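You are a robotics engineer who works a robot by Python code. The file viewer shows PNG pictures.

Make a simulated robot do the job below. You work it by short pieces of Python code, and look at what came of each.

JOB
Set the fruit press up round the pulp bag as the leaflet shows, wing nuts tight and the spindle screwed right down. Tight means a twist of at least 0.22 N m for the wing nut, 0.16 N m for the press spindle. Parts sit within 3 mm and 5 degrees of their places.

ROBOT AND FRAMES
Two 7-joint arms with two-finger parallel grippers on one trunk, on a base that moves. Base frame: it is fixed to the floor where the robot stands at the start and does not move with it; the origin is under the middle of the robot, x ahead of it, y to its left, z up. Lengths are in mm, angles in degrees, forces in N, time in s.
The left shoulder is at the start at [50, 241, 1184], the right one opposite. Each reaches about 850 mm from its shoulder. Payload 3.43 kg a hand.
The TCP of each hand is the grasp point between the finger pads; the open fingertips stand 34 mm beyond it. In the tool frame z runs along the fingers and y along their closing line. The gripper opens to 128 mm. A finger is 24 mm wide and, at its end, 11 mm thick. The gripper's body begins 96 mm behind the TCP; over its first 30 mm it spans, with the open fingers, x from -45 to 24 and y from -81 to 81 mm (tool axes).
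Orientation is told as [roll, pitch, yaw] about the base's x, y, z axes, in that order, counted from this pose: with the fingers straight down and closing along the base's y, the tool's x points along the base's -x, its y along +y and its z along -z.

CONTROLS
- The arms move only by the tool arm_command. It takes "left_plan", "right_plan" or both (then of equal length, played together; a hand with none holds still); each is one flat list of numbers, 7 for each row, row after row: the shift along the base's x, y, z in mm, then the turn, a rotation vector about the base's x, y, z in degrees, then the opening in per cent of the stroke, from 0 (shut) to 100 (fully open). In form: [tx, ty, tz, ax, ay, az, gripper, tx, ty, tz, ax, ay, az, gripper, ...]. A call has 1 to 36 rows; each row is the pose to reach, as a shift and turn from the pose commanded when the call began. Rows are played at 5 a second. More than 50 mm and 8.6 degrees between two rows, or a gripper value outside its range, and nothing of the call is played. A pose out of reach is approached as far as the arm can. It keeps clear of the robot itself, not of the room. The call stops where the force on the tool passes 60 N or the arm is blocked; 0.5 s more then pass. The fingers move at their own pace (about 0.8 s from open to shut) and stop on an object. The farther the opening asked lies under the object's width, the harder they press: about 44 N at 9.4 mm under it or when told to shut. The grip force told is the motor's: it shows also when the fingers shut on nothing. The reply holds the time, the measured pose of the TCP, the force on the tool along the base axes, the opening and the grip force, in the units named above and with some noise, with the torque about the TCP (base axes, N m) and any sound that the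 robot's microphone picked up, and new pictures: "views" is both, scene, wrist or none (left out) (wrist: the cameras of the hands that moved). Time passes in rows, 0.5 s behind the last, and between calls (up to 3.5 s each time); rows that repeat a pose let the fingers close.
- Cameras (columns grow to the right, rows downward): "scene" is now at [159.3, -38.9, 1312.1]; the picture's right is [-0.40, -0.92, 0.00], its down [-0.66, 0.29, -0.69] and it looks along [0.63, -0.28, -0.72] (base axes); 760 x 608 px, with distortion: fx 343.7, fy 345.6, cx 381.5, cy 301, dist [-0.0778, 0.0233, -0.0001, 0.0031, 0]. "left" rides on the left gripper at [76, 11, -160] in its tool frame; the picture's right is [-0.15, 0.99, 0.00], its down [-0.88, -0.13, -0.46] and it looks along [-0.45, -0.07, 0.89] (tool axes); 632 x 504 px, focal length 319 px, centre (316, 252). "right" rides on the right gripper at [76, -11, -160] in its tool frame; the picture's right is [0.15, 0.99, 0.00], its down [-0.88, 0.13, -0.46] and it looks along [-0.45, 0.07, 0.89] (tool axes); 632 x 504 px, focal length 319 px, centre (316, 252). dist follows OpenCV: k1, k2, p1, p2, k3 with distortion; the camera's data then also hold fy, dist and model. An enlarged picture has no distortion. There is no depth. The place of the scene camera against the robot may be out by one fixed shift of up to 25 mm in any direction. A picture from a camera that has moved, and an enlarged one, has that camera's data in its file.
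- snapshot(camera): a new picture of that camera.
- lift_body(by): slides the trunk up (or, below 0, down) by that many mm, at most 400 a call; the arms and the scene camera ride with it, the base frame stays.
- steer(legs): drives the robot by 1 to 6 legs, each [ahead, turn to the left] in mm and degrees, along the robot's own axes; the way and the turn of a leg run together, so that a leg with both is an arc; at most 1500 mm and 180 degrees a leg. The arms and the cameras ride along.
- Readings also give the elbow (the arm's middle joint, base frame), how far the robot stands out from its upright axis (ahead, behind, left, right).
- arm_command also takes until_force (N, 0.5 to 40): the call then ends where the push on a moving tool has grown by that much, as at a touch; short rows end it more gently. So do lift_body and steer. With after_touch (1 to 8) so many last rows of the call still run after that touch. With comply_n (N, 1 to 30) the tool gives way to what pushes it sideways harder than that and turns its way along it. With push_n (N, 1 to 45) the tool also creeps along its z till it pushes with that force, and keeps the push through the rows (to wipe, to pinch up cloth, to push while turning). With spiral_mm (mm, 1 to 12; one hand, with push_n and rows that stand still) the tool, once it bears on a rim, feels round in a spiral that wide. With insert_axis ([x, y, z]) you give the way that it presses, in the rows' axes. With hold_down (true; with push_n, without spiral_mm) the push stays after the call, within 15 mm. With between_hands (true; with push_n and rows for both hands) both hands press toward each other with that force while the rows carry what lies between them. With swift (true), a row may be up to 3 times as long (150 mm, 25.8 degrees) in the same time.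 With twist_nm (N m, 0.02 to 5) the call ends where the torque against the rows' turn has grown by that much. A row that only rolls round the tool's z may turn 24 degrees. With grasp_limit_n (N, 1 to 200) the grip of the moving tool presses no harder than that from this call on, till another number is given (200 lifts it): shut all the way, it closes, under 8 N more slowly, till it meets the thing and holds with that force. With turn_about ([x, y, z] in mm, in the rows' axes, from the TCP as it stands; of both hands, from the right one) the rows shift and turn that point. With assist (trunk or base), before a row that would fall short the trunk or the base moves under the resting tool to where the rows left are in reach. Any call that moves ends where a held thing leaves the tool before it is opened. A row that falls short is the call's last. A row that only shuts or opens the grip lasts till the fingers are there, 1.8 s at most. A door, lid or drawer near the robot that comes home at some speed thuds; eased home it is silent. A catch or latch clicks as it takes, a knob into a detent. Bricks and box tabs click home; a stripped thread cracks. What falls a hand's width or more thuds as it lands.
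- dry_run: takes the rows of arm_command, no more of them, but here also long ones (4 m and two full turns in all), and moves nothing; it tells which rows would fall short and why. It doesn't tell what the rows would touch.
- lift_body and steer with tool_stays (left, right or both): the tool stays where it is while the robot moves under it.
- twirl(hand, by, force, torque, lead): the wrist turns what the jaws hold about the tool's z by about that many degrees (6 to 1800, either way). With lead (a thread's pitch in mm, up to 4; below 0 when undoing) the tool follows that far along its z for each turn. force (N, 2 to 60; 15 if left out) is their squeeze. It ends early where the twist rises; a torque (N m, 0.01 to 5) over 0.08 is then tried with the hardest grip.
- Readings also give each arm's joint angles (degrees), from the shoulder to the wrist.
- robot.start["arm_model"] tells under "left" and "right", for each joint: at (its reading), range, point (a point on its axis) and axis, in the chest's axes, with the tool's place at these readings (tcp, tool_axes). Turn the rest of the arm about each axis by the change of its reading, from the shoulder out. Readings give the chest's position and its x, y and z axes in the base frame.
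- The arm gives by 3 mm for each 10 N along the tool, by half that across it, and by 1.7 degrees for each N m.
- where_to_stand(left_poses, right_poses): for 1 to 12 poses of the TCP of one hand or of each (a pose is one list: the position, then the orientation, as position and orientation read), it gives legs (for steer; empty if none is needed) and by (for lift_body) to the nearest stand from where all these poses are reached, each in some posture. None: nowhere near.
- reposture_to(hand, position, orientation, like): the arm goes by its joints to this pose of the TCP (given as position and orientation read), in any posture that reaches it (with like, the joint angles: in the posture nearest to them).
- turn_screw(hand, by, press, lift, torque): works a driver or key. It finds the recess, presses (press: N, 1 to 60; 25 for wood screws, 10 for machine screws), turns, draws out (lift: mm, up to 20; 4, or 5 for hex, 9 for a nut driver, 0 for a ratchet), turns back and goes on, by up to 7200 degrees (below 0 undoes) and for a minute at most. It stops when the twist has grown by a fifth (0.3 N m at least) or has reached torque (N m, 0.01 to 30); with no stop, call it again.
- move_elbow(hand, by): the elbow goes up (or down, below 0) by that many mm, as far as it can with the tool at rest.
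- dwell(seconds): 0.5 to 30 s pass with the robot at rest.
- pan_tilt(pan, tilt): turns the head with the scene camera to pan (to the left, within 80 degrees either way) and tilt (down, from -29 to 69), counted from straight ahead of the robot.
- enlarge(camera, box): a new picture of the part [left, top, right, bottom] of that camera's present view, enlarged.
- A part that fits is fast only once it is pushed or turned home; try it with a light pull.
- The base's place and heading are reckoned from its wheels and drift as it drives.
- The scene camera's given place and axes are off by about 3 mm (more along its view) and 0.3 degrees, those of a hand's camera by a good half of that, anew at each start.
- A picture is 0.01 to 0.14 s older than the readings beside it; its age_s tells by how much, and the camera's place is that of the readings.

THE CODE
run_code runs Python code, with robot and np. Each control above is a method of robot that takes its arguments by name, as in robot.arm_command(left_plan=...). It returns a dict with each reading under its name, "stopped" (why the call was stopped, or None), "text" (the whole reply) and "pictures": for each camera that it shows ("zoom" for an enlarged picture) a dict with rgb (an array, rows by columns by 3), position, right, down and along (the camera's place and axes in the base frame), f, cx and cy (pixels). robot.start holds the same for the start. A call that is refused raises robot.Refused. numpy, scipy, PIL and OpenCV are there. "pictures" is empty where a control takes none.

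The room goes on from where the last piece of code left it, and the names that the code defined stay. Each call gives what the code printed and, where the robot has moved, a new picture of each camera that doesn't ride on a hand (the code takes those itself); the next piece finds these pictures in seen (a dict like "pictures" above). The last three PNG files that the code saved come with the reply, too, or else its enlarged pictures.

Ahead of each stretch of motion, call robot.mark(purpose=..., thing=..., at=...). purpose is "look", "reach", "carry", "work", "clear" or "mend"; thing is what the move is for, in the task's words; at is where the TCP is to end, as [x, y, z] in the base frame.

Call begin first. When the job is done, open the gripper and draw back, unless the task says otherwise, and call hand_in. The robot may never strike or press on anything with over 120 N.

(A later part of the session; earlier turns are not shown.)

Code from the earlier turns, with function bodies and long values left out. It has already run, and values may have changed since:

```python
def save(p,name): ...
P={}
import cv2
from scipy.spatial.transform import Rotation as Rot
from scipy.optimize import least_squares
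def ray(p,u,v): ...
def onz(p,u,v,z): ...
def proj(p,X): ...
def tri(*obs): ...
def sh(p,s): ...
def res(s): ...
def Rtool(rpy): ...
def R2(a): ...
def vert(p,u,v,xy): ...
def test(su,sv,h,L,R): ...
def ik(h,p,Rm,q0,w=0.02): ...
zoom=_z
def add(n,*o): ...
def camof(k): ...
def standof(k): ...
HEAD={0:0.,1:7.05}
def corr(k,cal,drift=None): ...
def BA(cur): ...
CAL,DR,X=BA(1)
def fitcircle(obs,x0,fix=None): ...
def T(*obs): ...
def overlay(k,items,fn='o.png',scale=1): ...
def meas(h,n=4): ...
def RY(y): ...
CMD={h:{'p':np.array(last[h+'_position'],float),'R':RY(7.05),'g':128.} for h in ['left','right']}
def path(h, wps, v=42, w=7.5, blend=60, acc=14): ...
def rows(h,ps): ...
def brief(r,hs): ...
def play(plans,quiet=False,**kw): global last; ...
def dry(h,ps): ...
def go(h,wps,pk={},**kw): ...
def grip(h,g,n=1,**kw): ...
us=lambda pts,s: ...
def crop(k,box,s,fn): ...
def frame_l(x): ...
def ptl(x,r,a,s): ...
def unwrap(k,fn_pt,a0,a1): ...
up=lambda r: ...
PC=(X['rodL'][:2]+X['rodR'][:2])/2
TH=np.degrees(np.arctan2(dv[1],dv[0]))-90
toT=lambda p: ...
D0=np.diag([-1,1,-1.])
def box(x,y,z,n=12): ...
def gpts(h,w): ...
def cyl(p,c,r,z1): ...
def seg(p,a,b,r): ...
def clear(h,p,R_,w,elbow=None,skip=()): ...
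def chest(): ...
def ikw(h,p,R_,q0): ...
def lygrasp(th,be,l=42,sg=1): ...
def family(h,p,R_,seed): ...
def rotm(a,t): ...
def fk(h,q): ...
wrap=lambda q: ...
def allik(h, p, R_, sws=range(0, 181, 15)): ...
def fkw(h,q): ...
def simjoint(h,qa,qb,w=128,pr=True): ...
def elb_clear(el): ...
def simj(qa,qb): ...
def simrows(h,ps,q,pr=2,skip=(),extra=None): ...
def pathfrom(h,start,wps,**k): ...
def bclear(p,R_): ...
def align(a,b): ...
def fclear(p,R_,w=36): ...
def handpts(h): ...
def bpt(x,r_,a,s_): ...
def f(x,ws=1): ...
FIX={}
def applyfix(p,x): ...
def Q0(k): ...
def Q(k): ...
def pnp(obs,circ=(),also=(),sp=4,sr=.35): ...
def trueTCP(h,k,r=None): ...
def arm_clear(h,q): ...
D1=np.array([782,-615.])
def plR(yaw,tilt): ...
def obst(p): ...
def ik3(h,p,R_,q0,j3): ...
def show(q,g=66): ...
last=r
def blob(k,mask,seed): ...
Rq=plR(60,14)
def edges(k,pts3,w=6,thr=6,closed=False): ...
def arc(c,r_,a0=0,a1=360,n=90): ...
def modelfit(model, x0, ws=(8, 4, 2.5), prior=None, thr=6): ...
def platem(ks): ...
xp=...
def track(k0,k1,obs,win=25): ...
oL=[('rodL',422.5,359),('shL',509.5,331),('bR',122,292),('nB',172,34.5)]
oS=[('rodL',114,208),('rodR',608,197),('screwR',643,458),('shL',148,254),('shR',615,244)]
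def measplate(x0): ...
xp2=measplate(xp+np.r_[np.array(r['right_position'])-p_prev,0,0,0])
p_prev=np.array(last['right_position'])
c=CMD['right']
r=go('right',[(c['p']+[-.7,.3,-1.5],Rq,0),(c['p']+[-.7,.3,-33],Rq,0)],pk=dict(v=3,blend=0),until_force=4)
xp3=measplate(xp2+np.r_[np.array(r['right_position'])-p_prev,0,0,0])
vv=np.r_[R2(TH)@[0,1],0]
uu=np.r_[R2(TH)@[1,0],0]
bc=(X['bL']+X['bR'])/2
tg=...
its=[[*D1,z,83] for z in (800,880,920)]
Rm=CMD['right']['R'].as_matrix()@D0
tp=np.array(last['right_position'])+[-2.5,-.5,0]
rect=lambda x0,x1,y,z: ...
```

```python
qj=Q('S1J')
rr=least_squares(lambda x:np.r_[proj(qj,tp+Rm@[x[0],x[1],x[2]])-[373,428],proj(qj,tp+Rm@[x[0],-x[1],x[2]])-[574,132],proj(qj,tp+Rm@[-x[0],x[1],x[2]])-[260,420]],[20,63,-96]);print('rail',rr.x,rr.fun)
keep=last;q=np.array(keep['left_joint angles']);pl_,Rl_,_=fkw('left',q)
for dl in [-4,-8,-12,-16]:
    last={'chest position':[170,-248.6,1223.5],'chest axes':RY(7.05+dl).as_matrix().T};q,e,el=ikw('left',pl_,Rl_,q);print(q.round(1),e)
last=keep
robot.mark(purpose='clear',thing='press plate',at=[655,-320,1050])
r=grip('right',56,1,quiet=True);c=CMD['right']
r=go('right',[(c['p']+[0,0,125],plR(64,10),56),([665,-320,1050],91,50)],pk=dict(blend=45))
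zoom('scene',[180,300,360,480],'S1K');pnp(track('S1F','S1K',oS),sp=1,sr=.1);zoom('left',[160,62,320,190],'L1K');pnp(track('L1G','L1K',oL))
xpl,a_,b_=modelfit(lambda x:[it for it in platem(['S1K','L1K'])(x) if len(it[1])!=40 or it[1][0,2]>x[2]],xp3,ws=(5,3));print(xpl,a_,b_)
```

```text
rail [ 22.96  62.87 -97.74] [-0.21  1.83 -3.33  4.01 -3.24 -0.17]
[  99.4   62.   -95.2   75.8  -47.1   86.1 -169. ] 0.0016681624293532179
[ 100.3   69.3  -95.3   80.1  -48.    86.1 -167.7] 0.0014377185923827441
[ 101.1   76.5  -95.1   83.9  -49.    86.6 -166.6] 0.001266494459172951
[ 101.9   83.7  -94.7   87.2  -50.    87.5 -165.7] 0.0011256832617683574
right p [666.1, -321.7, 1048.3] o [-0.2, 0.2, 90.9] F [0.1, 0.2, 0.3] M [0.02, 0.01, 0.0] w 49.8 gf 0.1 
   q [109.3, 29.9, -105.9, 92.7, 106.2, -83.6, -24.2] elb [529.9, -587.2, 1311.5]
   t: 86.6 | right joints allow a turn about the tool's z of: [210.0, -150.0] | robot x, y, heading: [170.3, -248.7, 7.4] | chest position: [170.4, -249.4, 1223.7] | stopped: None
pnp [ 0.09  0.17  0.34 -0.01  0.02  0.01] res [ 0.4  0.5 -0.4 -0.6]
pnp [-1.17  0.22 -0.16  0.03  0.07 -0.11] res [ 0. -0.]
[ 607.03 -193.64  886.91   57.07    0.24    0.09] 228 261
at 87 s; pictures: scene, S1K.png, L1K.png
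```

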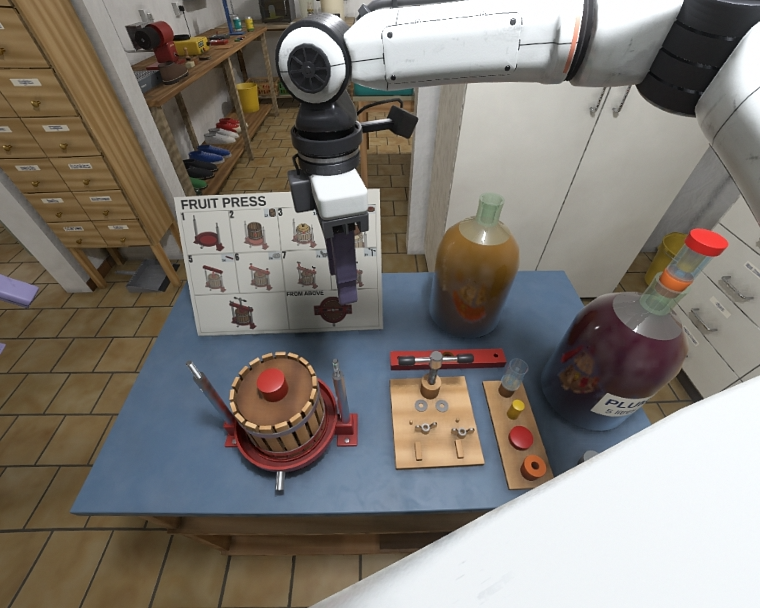

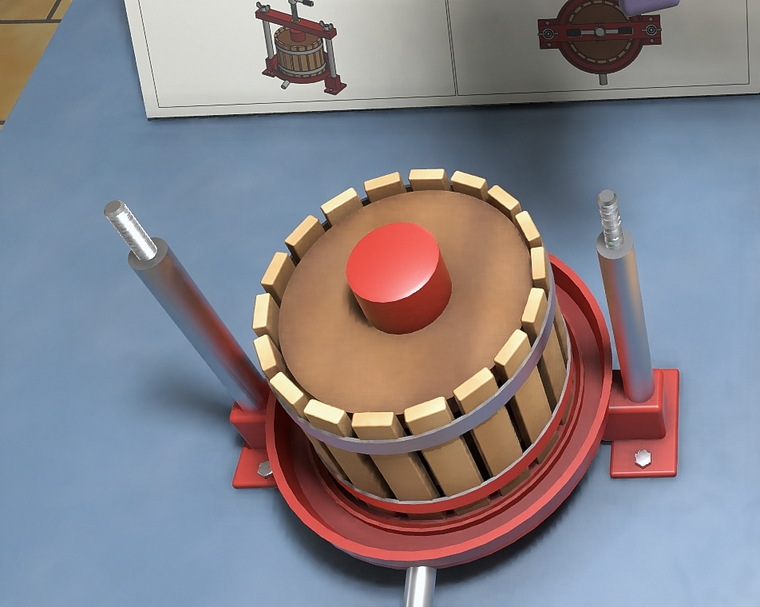

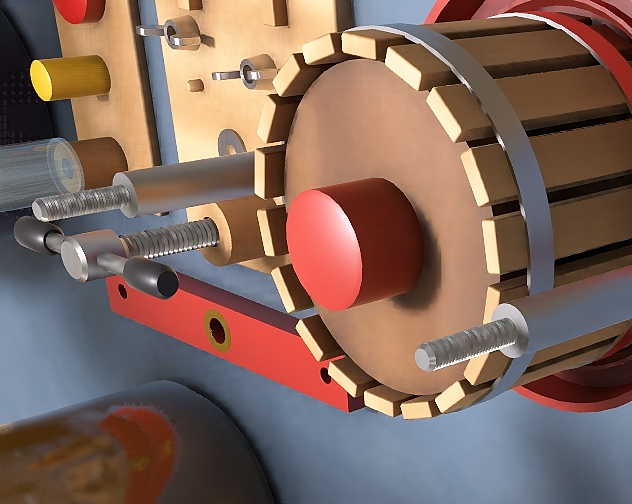

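```python
robot.mark(purpose='reach',thing='cross beam',at=[670,-500,781])
r=robot.steer(legs=[[0,-16]],tool_stays='left');last=r;brief(r,['left','right']);print(r['chest axes'])
r=robot.pan_tilt(pan=-3,tilt=52);last=r;brief(r,['left','right'])
A_=np.array(r['chest axes']);HEAD[2]=np.degrees(np.arctan2(A_[0,1],A_[0,0]));DR[2]=np.zeros(3);print(HEAD)
def boxof(cam,pts,m=18):
    k=cam[0].upper()+'2tmp';P[k]=robot.snapshot(camera=cam)['pictures'][cam];uv=np.atleast_2d(proj(Q0(k),pts));H,W=P[k]['rgb'].shape[:2]
    return [max(0,uv[:,0].min()-m),max(0,uv[:,1].min()-m),min(W,uv[:,0].max()+m),min(H,uv[:,1].max()+m)]
bS=boxof('scene',[X['rodL'],X['rodR'],X['screwR']]);zoom('scene',bS,'S2a')
bS2=boxof('scene',[X['bL'],X['bR'],X['nA'],X['nB']]);zoom('scene',bS2,'S2b')
zoom('right',boxof('right',[X['bL'],X['bM'],X['nA'],X['nB'],X['sp']],45),'R2b')
```

```text
left p [650.9, 81.6, 1092.2] o [-40.4, -0.4, 0.3] F [-0.1, -0.2, 0.3] M [0.0, 0.02, 0.04] w 98.6 gf 0.0 
   q [99.3, 83.8, -91.8, 87.0, -50.1, 87.7, -166.1] elb [355.7, 280.4, 1233.1]
right p [628.9, -451.3, 1047.2] o [0.0, 0.0, 75.2] F [0.1, -0.4, -0.6] M [0.0, 0.0, 0.01] w 49.8 gf 0.0 
   q [108.7, 30.0, -105.1, 92.4, 106.0, -84.1, -24.3] elb [424.5, -672.5, 1308.8]
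   t: 89.7 | robot x, y, heading: [170.0, -245.5, -8.4] | chest position: [170.4, -249.3, 1223.7] | stopped: None
[[0.9888, -0.1494, 0.0], [0.1494, 0.9888, -0.0002], [0.0001, 0.0001, 1.0]]
left p [650.9, 81.3, 1092.2] o [-40.4, -0.3, 0.3] F [0.1, -0.9, 0.8] M [-0.01, -0.02, 0.02] w 98.6 gf 0.0 
   q [99.3, 83.7, -91.8, 86.9, -50.1, 87.8, -166.1] elb [355.7, 280.4, 1233.1]
right p [628.9, -451.4, 1047.1] o [0.0, 0.0, 75.2] F [0.3, 0.1, 1.3] M [0.01, 0.01, 0.01] w 49.8 gf 0.0 
   q [108.7, 30.0, -105.1, 92.4, 106.0, -84.1, -24.3] elb [424.5, -672.5, 1308.8]
   t: 91.0 | robot x, y, heading: [170.0, -245.6, -8.4] | chest position: [170.4, -249.4, 1223.7] | stopped: None
{0: 0.0, 1: 7.05, 2: np.float64(-8.597624112396796)}
at 91 s; pictures: scene, S2a.png, S2b.png, R2b.png
```

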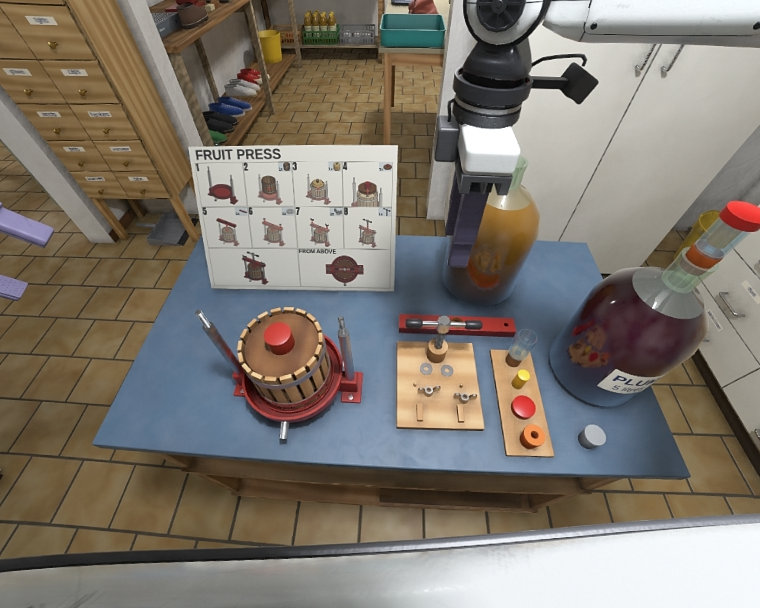

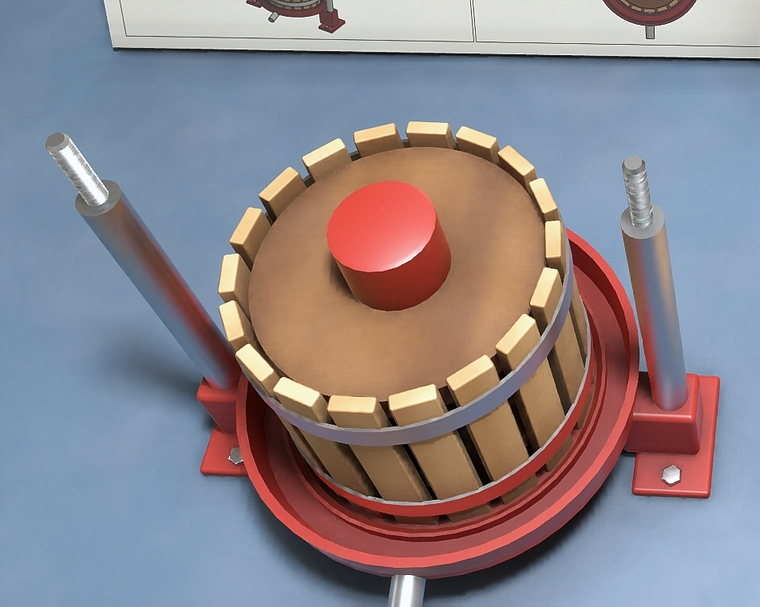

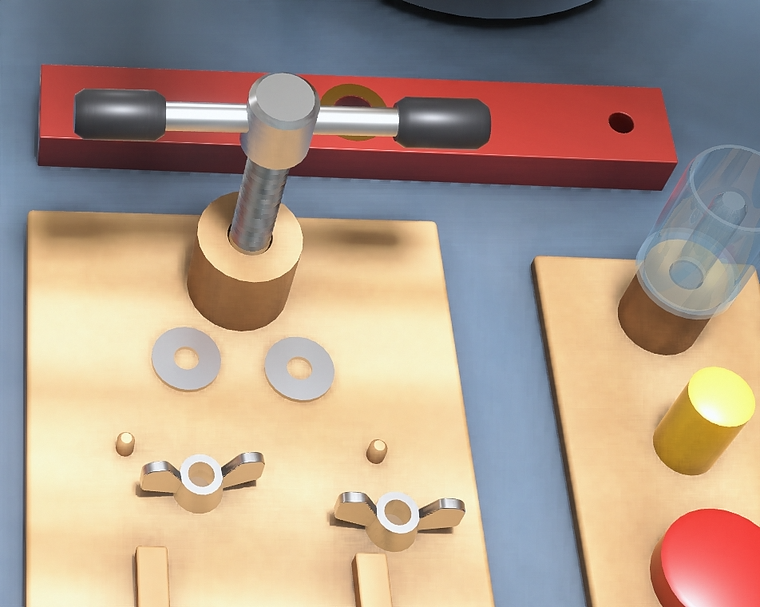

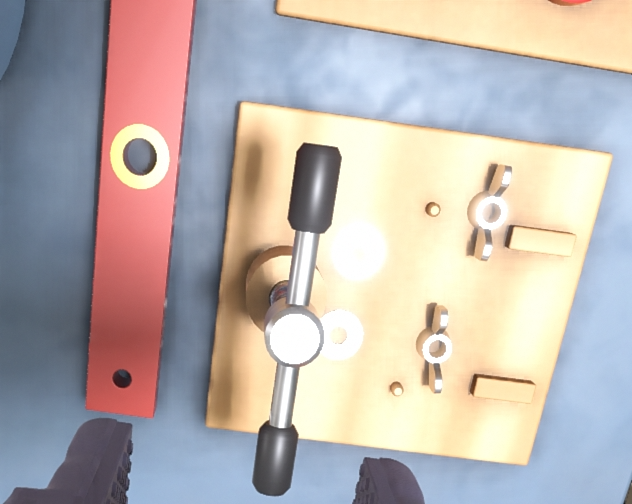

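```python
oS2=[('S2a',n,u,v) for n,u,v in [('rodL',56,141),('rodR',634,165),('screwR',672,474),('shL',98.5,198),('shR',643,222)]]+[('S2b',n,u,v) for n,u,v in [('bR',621,122.5),('wA',186,358),('wB',299,368.5),('nA',201,473.5),('nB',397.5,512),('sp',283.5,97)]]
fS=pnp(oS2,sp=5,sr=.5)
fR=pnp([('R2b',n,u,v) for n,u,v in [('bM',140,156.5),('bL',122,378.5),('nA',437,348.5),('nB',491.5,212.5),('sp',294,337)]])
tt=trueTCP('right','R2b');print(tt,tt-np.array(last['right_position']))
for h in CMD: CMD[h]={'p':np.array(last[h+'_position'],float),'R':RY(last[h+'_orientation']),'g':CMD[h]['g']}
qb=Q('R2b');print('beam corners',[toT(onz(qb,u,v,758.4))-toT(bc) for u,v in [(86,409),(154,417),(112,0),(193,0)]])
print('handle',[toT(onz(qb,u,v,859))-toT(X['sp']) for u,v in [(319,146),(272,492),(289,220),(334,220),(310,232)]])
qs=Q('S2b');b0=onz(qs,40,135,758.4);print('beam bottom',vert(qs,38,165,b0[:2]))
def gpts(h,w):
    s=1 if h=='left' else -1
    return {'fing':(np.vstack([box((-12,12),(sg*w/2,sg*(w/2+11)),(0,34),6) for sg in (1,-1)]+[box((-13,13),(sg*w/2,sg*(w/2+18)),(-98,0),6) for sg in (1,-1)]),0),
     'body':(np.vstack([box((-24,24),(-64,64),(-145,-97),8),box((-45,-24),(-30,30),(-140,-96),8)]),0),'cam':(np.array([[81,12*s,-171.],[50,8*s,-175]]),26),'wrist':(np.array([[0,0,z] for z in (-180,-210,-236.)]),44)}
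off=np.array(last['right_position'])-tt
for v0 in [15,22,28]: print(v0,clear('right',bc+v0*vv+[0,0,21],RY(75),44,skip=['table']))
```

```text
pnp [ 3.36 -6.25  0.44 -0.01  0.18 -0.48] res [ 0.7  0.7  0.2 -0.6 -0.5  0.2 -0.7 -0.1 -0.4 -1.1  0.2 -0.1 -0.2  0.4
  0.  -0.2  0.2  0.  -0.2 -1.   0.7  1.5]
pnp [-6.04 -2.63 -0.05 -0.35 -0.04 -0.38] res [-0.7 -0.3  0.1 -0.6  0.1 -0.  -0.2  0.7  0.7  0.1]
[ 623.49 -455.07 1046.6 ] [-5.41 -3.67 -0.5 ]
beam corners [array([ 16.97, 118.63]), array([-17.18, 118.01]), array([ 16.7 , -57.33]), array([-16.68, -62.  ])]
handle [array([  1.37, -63.25]), array([-1.69, 64.75]), array([  7.83, -38.3 ]), array([ -8.03, -40.51]), array([ -0.25, -35.37])]
beam bottom [ 679.28 -402.9   737.6 ]
15 [(5, 'body', 'D1'), (7, 'body', 'spindle'), (15, 'cam', 'D1')]
22 [(7, 'body', 'spindle'), (9, 'body', 'D1'), (15, 'cam', 'D1')]
28 [(7, 'body', 'spindle'), (13, 'body', 'D1'), (16, 'cam', 'D1')]
at 91 s; pictures: none, as the robot has not moved
```

```python
DR[2]=np.array([-3.1,-3.6,-.4])
gB=bc+25*vv+[0,0,22];YB=75.03+.4
r=go('right',[(gB+off+[0,0,150],YB,50),(gB+off+[0,0,55],YB,50)],pk=dict(v=32,blend=50));show(np.array(r['right_joint angles']),50)
zoom('right',[200,20,600,380],'R2c')
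print(proj(Q0('R2c'),[X[n] for n in ['bM','bL','nA','nB','wA','wB','sp']]))
```

```text
right p [675.3, -493.9, 835.2] o [0.1, 0.1, 75.2] F [0.6, 0.0, -0.5] M [0.0, 0.02, -0.02] w 49.8 gf 0.1 
   q [85.9, 24.7, -113.5, 72.5, 94.2, -64.9, -36.2] elb [451.8, -650.9, 1196.0]
   t: 93.1 | right joints allow a turn about the tool's z of: [210.0, -130.0] | robot x, y, heading: [170.0, -245.6, -8.4] | chest position: [170.4, -248.5, 1225.4] | stopped: None
    [ 675. -493.  835.] [  86.   25. -114.   72.   94.  -65.  -36.] [ 452. -649. 1197.] (79, 64, 74) [(12, 'body', 'D1'), (21, 'fing', 'spindle')]
[[204.12 211.13]
 [181.22 370.73]
 [433.95 352.88]
 [495.63 256.47]
 [352.32 338.32]
 [375.43 280.44]
 [387.47 434.92]]
at 93 s; pictures: scene, R2c.png
```

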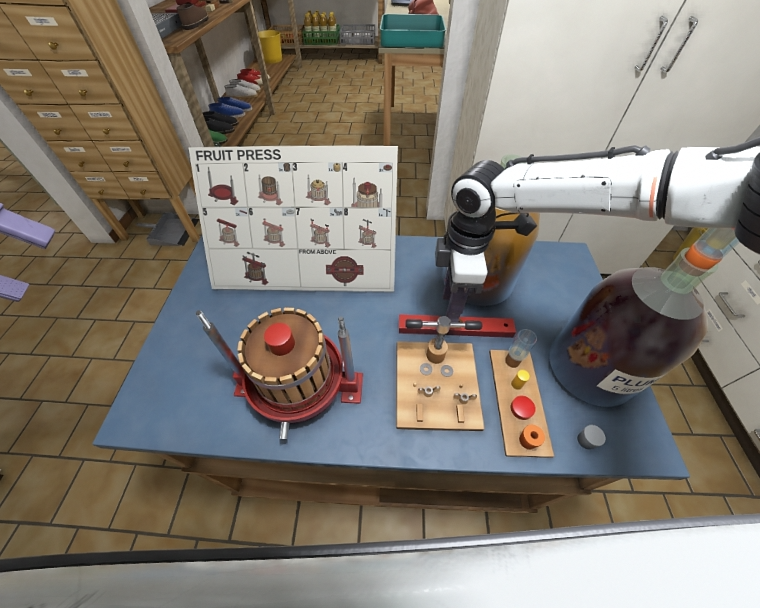

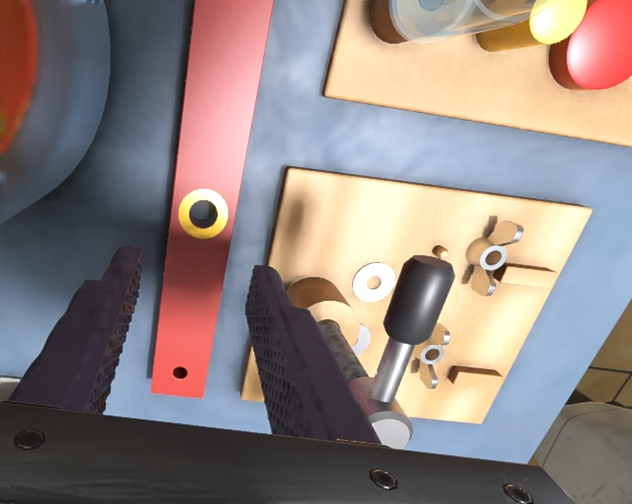

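```python
pnp([('R2c',n,u,v) for n,u,v in [('bM',203,213.5),('bL',180,373),('nA',432,355),('nB',493.5,258),('wB',373.5,282.5),('sp',388,433)]],sp=2.5,sr=.25)
tt=trueTCP('right','R2c');print(tt,gB-tt)
c=CMD['right'];pc=c['p']+gB-tt
r=go('right',[(pc+[0,0,40],YB,50),(pc,YB,50)],pk=dict(v=5,blend=0),until_force=4,views='wrist')
P['R2d']=r['pictures']['right'];overlay('R2d',[],'a.png',1.3);zoom('left',[90,70,290,250],'b')
```

```text
pnp [ 0.85  0.84  1.07 -0.47  0.32  0.04] res [ 0.4 -0.5  0.6 -0.5  0.5 -1.  -0.6  0.   0.4 -0.5 -0.9  1.8]
[ 675.19 -494.38  835.54] [ -4.77  -2.47 -54.93]
right p [671.6, -496.4, 780.5] o [0.0, 0.0, 75.2] F [-0.3, 0.4, 0.8] M [-0.01, 0.02, 0.0] w 49.8 gf 0.0 
   q [79.3, 22.7, -113.8, 67.0, 91.5, -60.6, -37.8] elb [449.4, -637.3, 1161.6]
   t: 95.9 | right joints allow a turn about the tool's z of: [210.0, -130.0] | robot x, y, heading: [170.0, -245.6, -8.4] | chest position: [170.4, -248.6, 1225.4] | stopped: None
at 96 s; pictures: scene, a.png, b.png
```

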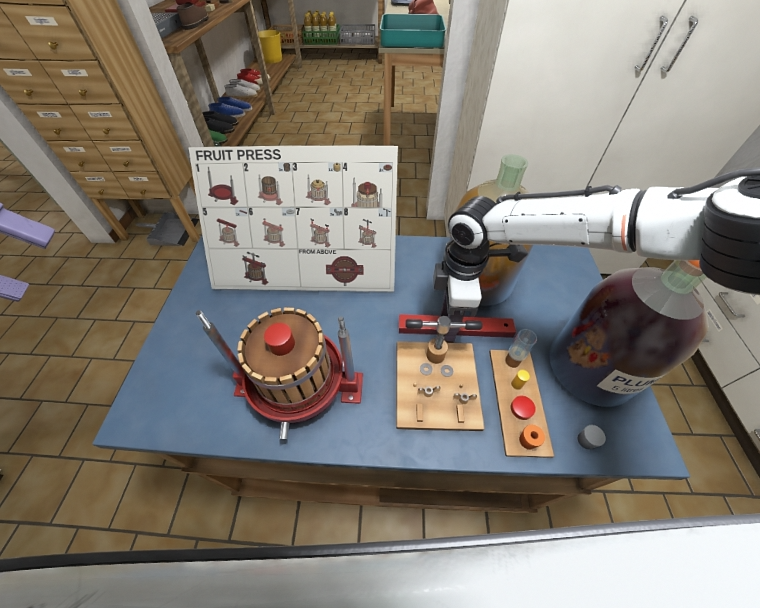

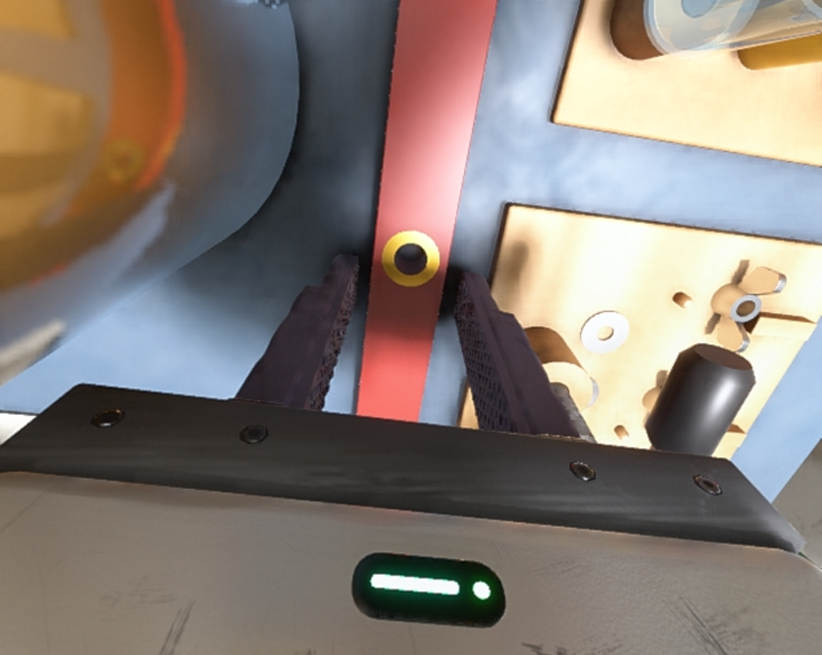

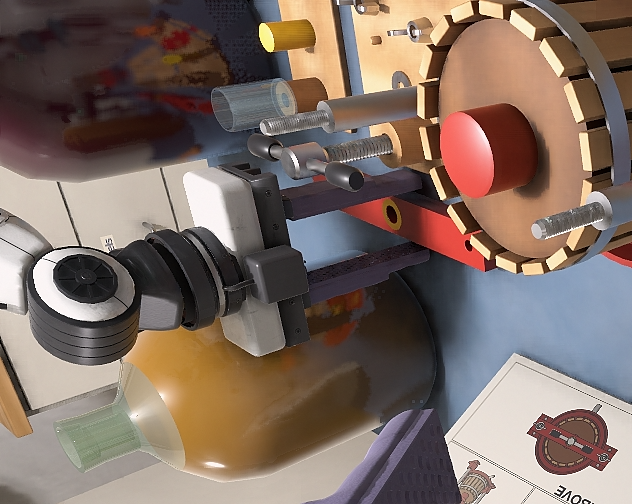

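```python
r=grip('right',0,2,grasp_limit_n=60)
robot.mark(purpose='carry',thing='cross beam',at=[618,-165,970])
c=CMD['right'];r=go('right',[(c['p']+[0,0,25]+4*vv,YB,0)],pk=dict(v=10),views='wrist')
P['R2e']=r['pictures']['right'];overlay('R2e',[],'a.png',1.3);zoom('scene',bS2,'b')
```

```text
right p [671.9, -496.5, 780.7] o [0.0, 0.0, 75.5] F [0.1, 0.6, 0.0] M [-0.15, 0.17, -0.01] w 33.8 gf 44.0 
   q [79.3, 22.7, -113.7, 67.0, 91.5, -60.6, -38.1] elb [449.4, -637.3, 1161.6]
   t: 97.0 | right joints allow a turn about the tool's z of: [210.0, -130.0] | robot x, y, heading: [170.0, -245.6, -8.4] | chest position: [170.4, -248.6, 1225.4] | stopped: None
right p [672.9, -493.1, 806.3] o [0.2, 0.0, 75.3] F [0.6, -0.3, -9.6] M [0.17, -0.02, -0.01] w 33.9 gf 44.4 
   q [82.5, 23.7, -113.4, 70.2, 92.5, -62.9, -36.7] elb [452.7, -646.6, 1177.0]
   t: 98.2 | right joints allow a turn about the tool's z of: [210.0, -130.0] | robot x, y, heading: [170.0, -245.5, -8.4] | chest position: [170.8, -249.7, 1224.7] | stopped: None
at 98 s; pictures: scene, a.png, b.png
```

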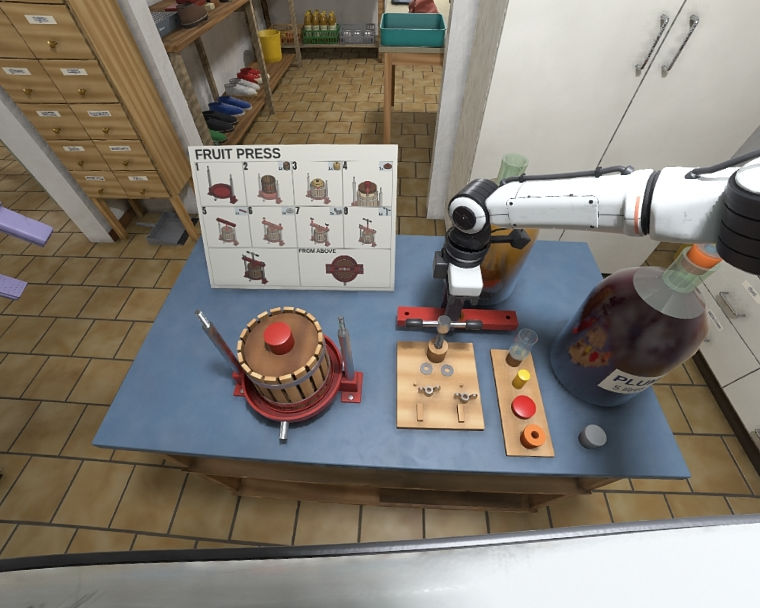

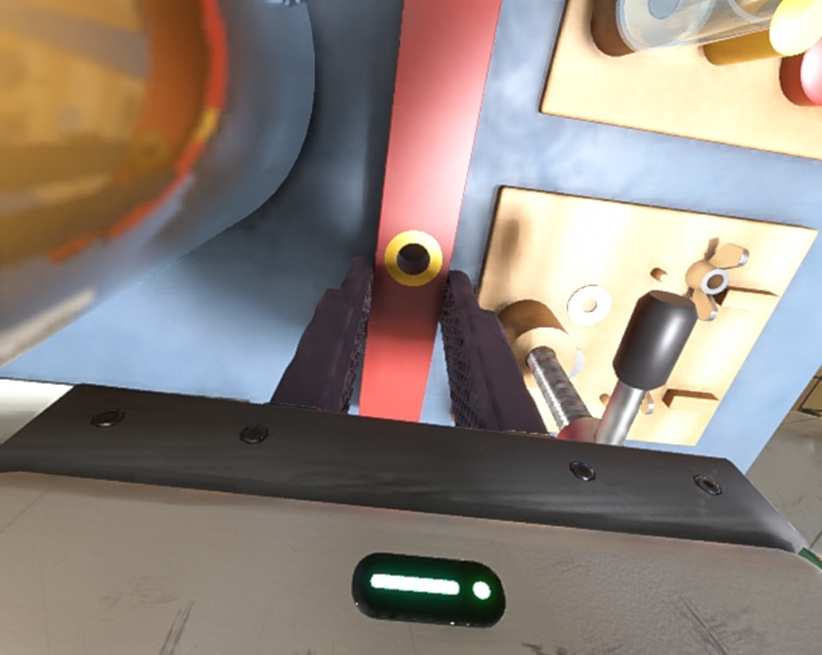

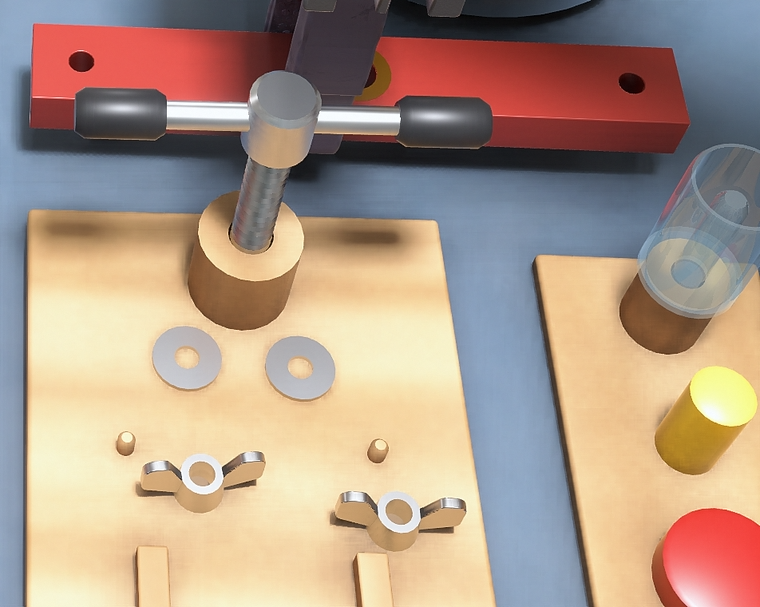

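```python
c=CMD['right'];pB=np.r_[PC,1016]+25*vv+[4.5,5,0]
r=go('right',[(c['p']+[0,0,130]+25*vv,YB,0),(c['p']+[0,0,240]+70*vv,YB,0),(pB+[0,0,30],YB,0),(pB,YB,0)],pk=dict(v=34,acc=9,blend=[30,50,25]),views='wrist')
P['R2f']=r['pictures']['right'];overlay('R2f',[],'a.png',1.3)
bS=[165,265,375,433];zoom('scene',bS,'S2f');bL_=[135,85,300,190];zoom('left',bL_,'L2f')
```

```text
right p [614.3, -164.0, 1015.7] o [0.1, 0.1, 75.3] F [-0.9, -0.7, -9.6] M [0.17, -0.04, 0.02] w 33.9 gf 43.5 
   q [102.5, -16.6, -101.6, 61.7, 108.0, -82.6, -8.1] elb [483.0, -431.6, 1282.0]
   t: 102.8 | right joints allow a turn about the tool's z of: [40.0, -160.0] | robot x, y, heading: [170.0, -245.5, -8.4] | chest position: [170.5, -249.3, 1225.1] | stopped: None
at 103 s; pictures: scene, a.png, S2f.png, L2f.png
```

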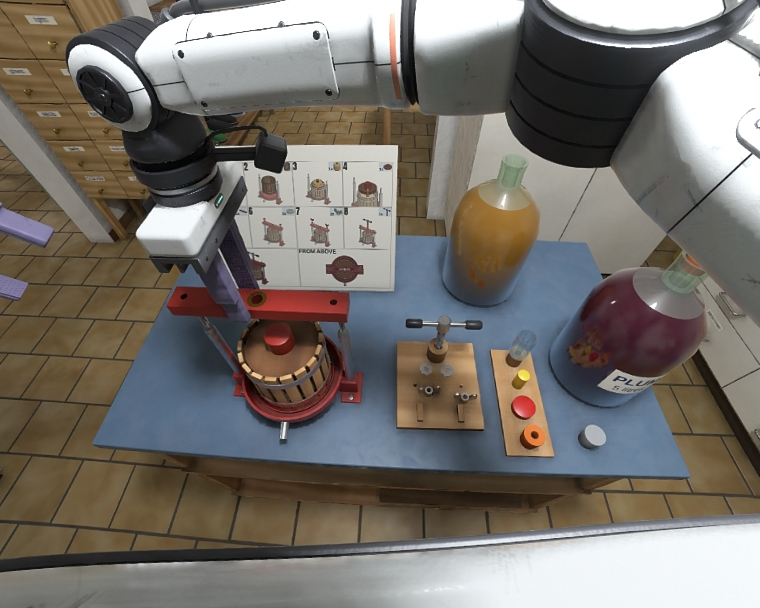

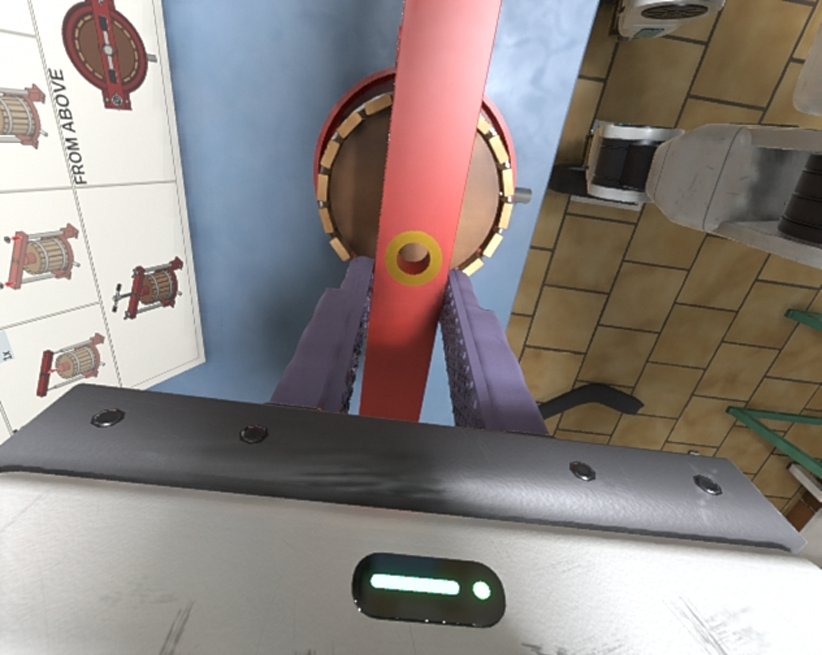

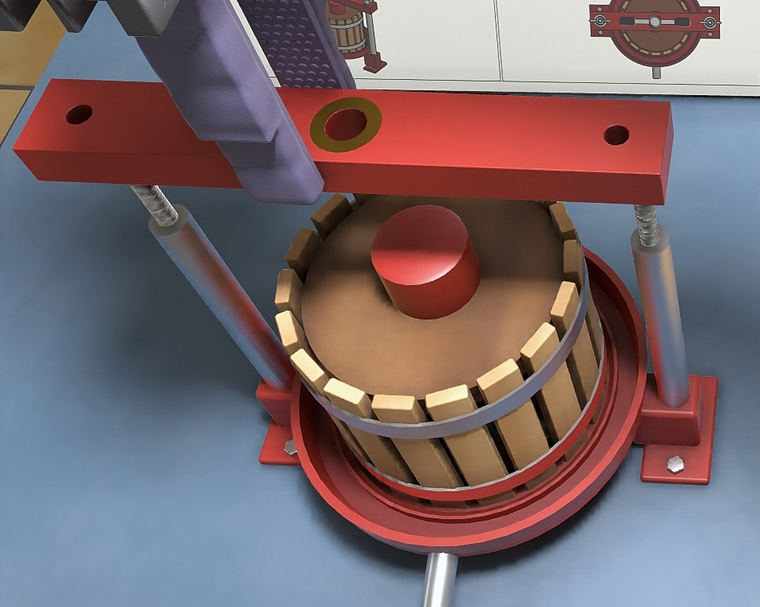

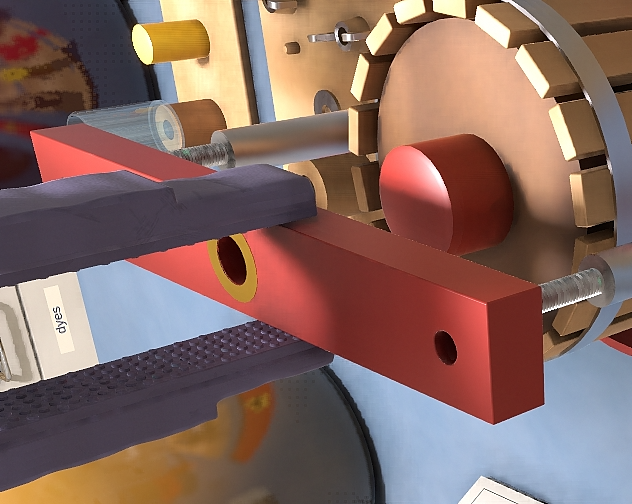

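```python
def line(a,b,n=20): return np.linspace(np.array(a,float),np.array(b,float),n)
def sil(k,a,b,r_,n=20):
    a=np.array(a,float);b=np.array(b,float);c=Q0(k)['position'];e=(b-a)/np.linalg.norm(b-a);d=c-a;d-=e*(d@e);D=np.linalg.norm(d);d/=D;s_=np.cross(e,d)
    return [line(a+o,b+o,n) for o in [r_*(d*r_/D+sg*s_*np.sqrt(1-(r_/D)**2)) for sg in (1,-1)]]
def static(k):
    o=[arc(xpl[:3]+[0,0,28.5],20,n=40)]
    for n in 'LR':
        s_=X['sh'+n];o+=[arc(s_,8,n=30)]+sil(k,s_,s_-[0,0,130],8,30)
    return o
def camfit(k,polys,x0=None,ws=(5,3,2),sp=3,sr=.3):
    x=np.array(FIX.get(k,np.zeros(6)) if x0 is None else x0,float);xi=x.copy();B=Q0(k)
    for w in ws:
        FIX[k]=x;E=[edges(k,pp,w) for pp in polys]
        def f(x):
            p=applyfix(B,x);return np.r_[np.concatenate([((proj(p,pp)[ix]-e)*n).sum(1) for pp,(e,n,ix) in zip(polys,E)]),np.repeat((x-xi)/np.r_[[sp]*3,[sr]*3]*2/10,100)]
        r=least_squares(f,x,loss='cauchy',f_scale=max(.6,w/5));x=r.x
    FIX[k]=x;print('cam',k,x,(np.abs(r.fun[:-600])<1).sum(),len(r.fun)-600);return x
X['boss']=xpl[:3]+[0,0,28.5]
pnp([('S2f',n,u,v) for n,u,v in [('shL',168,220),('shR',650,239),('screwR',676,464),('boss',420,245)]],sp=6,sr=.4)
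pnp([('L2f',n,u,v) for n,u,v in [('shL',597,281),('shR',223,151),('boss',416,200),('nA',343,37)]],sp=4,sr=.4)
for k in ['S2f','L2f']: camfit(k,static(k))
def beamR(x): return RY(x[3])*Rot.from_euler('yx',[x[4],x[5]],degrees=True)
def beamm(ks,dims=None):
    def m(x):
        L_,W_,H_,rh=x[6:10] if dims is None else dims;Rt=beamR(x);o=[]   # local x: to the left end, local y: toward the robot
        for k in ks:
            ps=[line([-L_,s_*W_,0],[L_,s_*W_,0],60) for s_ in (1,-1)]+[line([s_*L_,-W_+2,0],[s_*L_,W_-2,0],16) for s_ in (1,-1)]+[line([-L_,W_,-H_],[L_,W_,-H_],60)]+[arc([s_*100.35,0,0],rh,n=24) for s_ in (1,-1)]+[arc([0,0,0],12,n=30)]
            if k[0]=='L': ps+=[line([L_,-W_+2,-H_],[L_,W_-2,-H_],16),line([L_,-W_,-2],[L_,-W_,2-H_],10)]
            o+=[(k,x[:3]+Rt.apply(pp)) for pp in ps]
        return o
    return m
hl=T(('S2f',79,114),('L2f',445.5,347.5));hm=T(('S2f',346,124),('L2f',232,261));print(hl,hm)
x0=np.r_[hm[0],np.degrees(np.arctan2(*(hl[0]-hm[0])[[1,0]])),0,0,118.3,17,20,4.5]
xB,a_,b_=modelfit(beamm(['S2f','L2f']),x0,ws=(8,4,2.5));print(xB,a_,b_)
def holes(x):
    for s_,n in [(1,'rodL'),(-1,'rodR')]:
        d=x[:3]+beamR(x).apply([s_*100.35,0,-20])-X[n];print(n,'du %.2f dv %.2f dz %.2f'%(d@uu,d@vv,d[2]))
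holes(xB)
for k,fn in zip(['S2f','L2f'],'ab'): overlay(k,[pp for _,pp in beamm([k])(xB)]+static(k),fn+'.png',1.6)
```

```text
pnp [ 5.12 -2.94 -0.38 -0.07 -0.03 -0.29] res [ 0.7  0.5  0.6  0.4 -0.1  0.2 -1.3 -1.2]
pnp [ 6.61 -1.12 -0.72  0.09  0.34 -0.02] res [ 0.8 -1.8  1.1 -0.8 -1.9  3.4 -0.  -0.8]
cam S2f [ 4.62 -2.86  0.43 -0.19 -0.02 -0.21] 204 212
cam L2f [ 6.86 -0.82 -0.65  0.15  0.42 -0.07] 90 100
(array([636.6, -89.1, 994.7]), [0.2, 0.2]) (array([ 611. , -186.2,  994.3]), [0.4, 0.4])
[ 611.02 -186.47  993.48   75.39   -0.74    0.12  118.34   16.93   19.68
    4.68] 405 451
rodL du 2.45 dv 7.38 dz 11.27
rodR du 3.23 dv 7.38 dz 9.91
at 103 s; pictures: a.png, b.png
```

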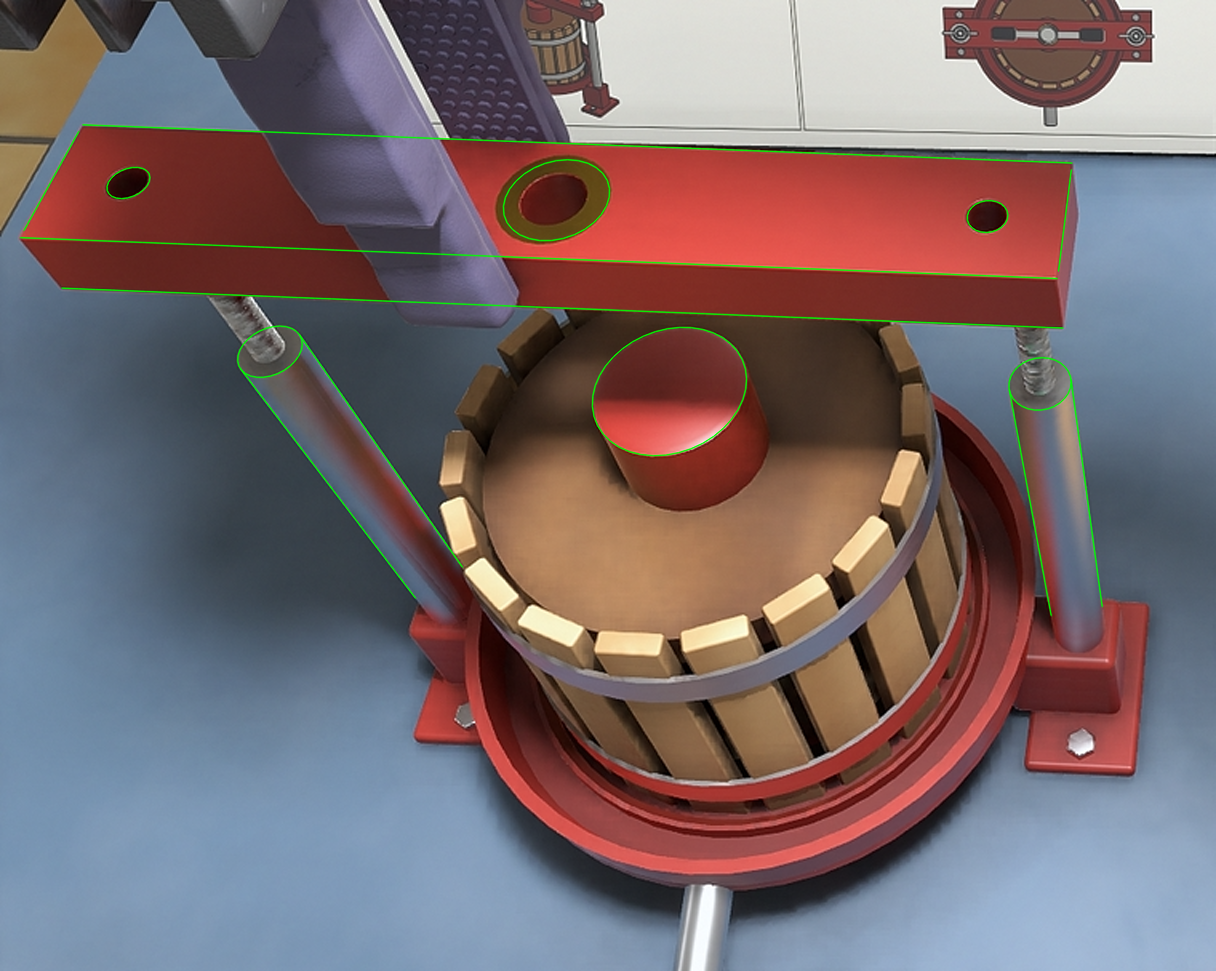

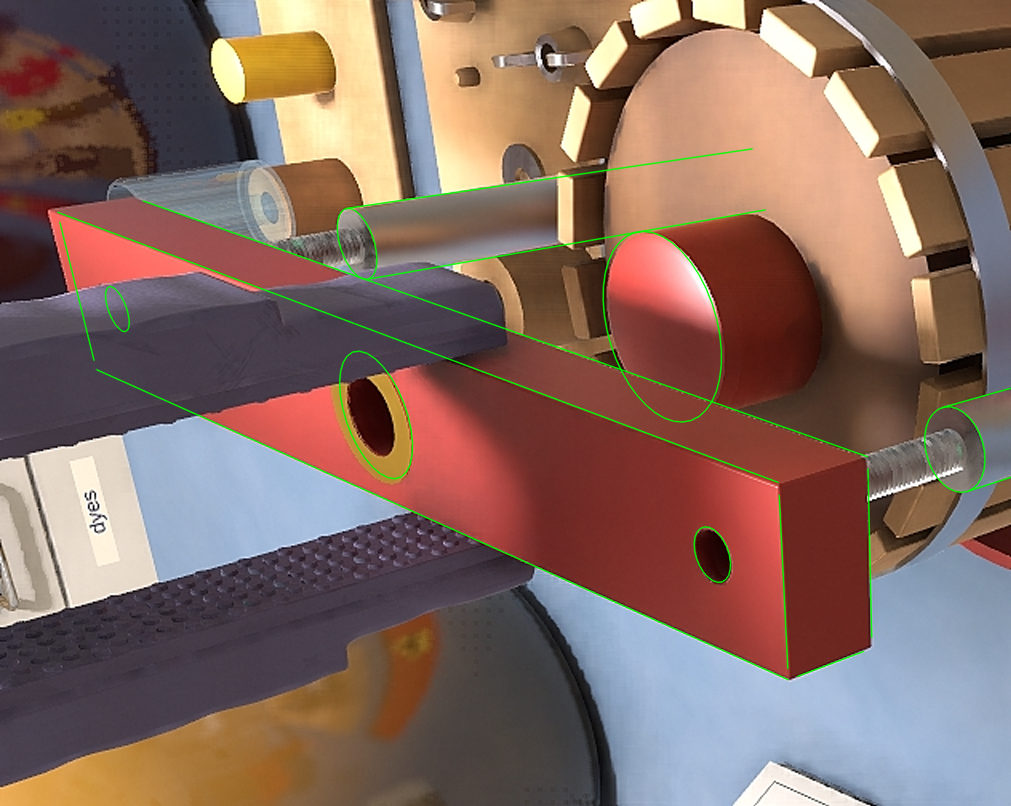

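```python
dims=xB[6:10].copy()
def measbeam(x0):
    zoom('scene',bS,'S2g');zoom('left',[135,85,330,190],'L2g')
    for k,k0 in [('S2g','S2f'),('L2g','L2f')]: camfit(k,static(k),FIX[k0],ws=(10,5,3,2))
    x,a_,b_=modelfit(beamm(['S2g','L2g'],dims),x0[:6],ws=(14,7,4,2.5));print(x,a_,b_);holes(x)
    for k,fn in zip(['S2g','L2g'],'ab'): overlay(k,[pp for _,pp in beamm([k],dims)(x)]+static(k),fn+'.png',1.3)
    return x
c=CMD['right'];dl=-2.85*uu-7.4*vv+[0,0,-7.3]
RB=Rot.from_rotvec(np.radians(-.5*uu+[0,0,-.22]))*c['R']
r=go('right',[(c['p']+dl,RB,0)],pk=dict(v=4))
xB2=measbeam(xB[:6]+np.r_[dl,-.22,.5,0])
```

```text
right p [610.9, -168.9, 1008.7] o [0.1, 0.4, 75.4] F [0.8, 0.3, -9.8] M [0.17, -0.02, -0.02] w 33.9 gf 44.3 
   q [102.1, -15.5, -102.1, 63.9, 107.4, -82.0, -7.1] elb [483.9, -437.3, 1279.6]
   t: 103.8 | right joints allow a turn about the tool's z of: [80.0, -160.0] | robot x, y, heading: [170.0, -245.6, -8.4] | chest position: [170.5, -249.3, 1225.1] | stopped: None
cam S2g [ 4.65 -2.75  0.7  -0.19  0.01 -0.26] 189 199
cam L2g [ 6.73 -0.56 -0.35  0.16  0.36 -0.1 ] 104 124
[ 606.86 -192.29  986.76   75.32   -0.31    0.04] 417 452
rodL du 0.08 dv 0.54 dz 3.80
rodR du 0.60 dv 0.53 dz 3.94
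at 104 s; pictures: scene, L2g.png, a.png, b.png
```

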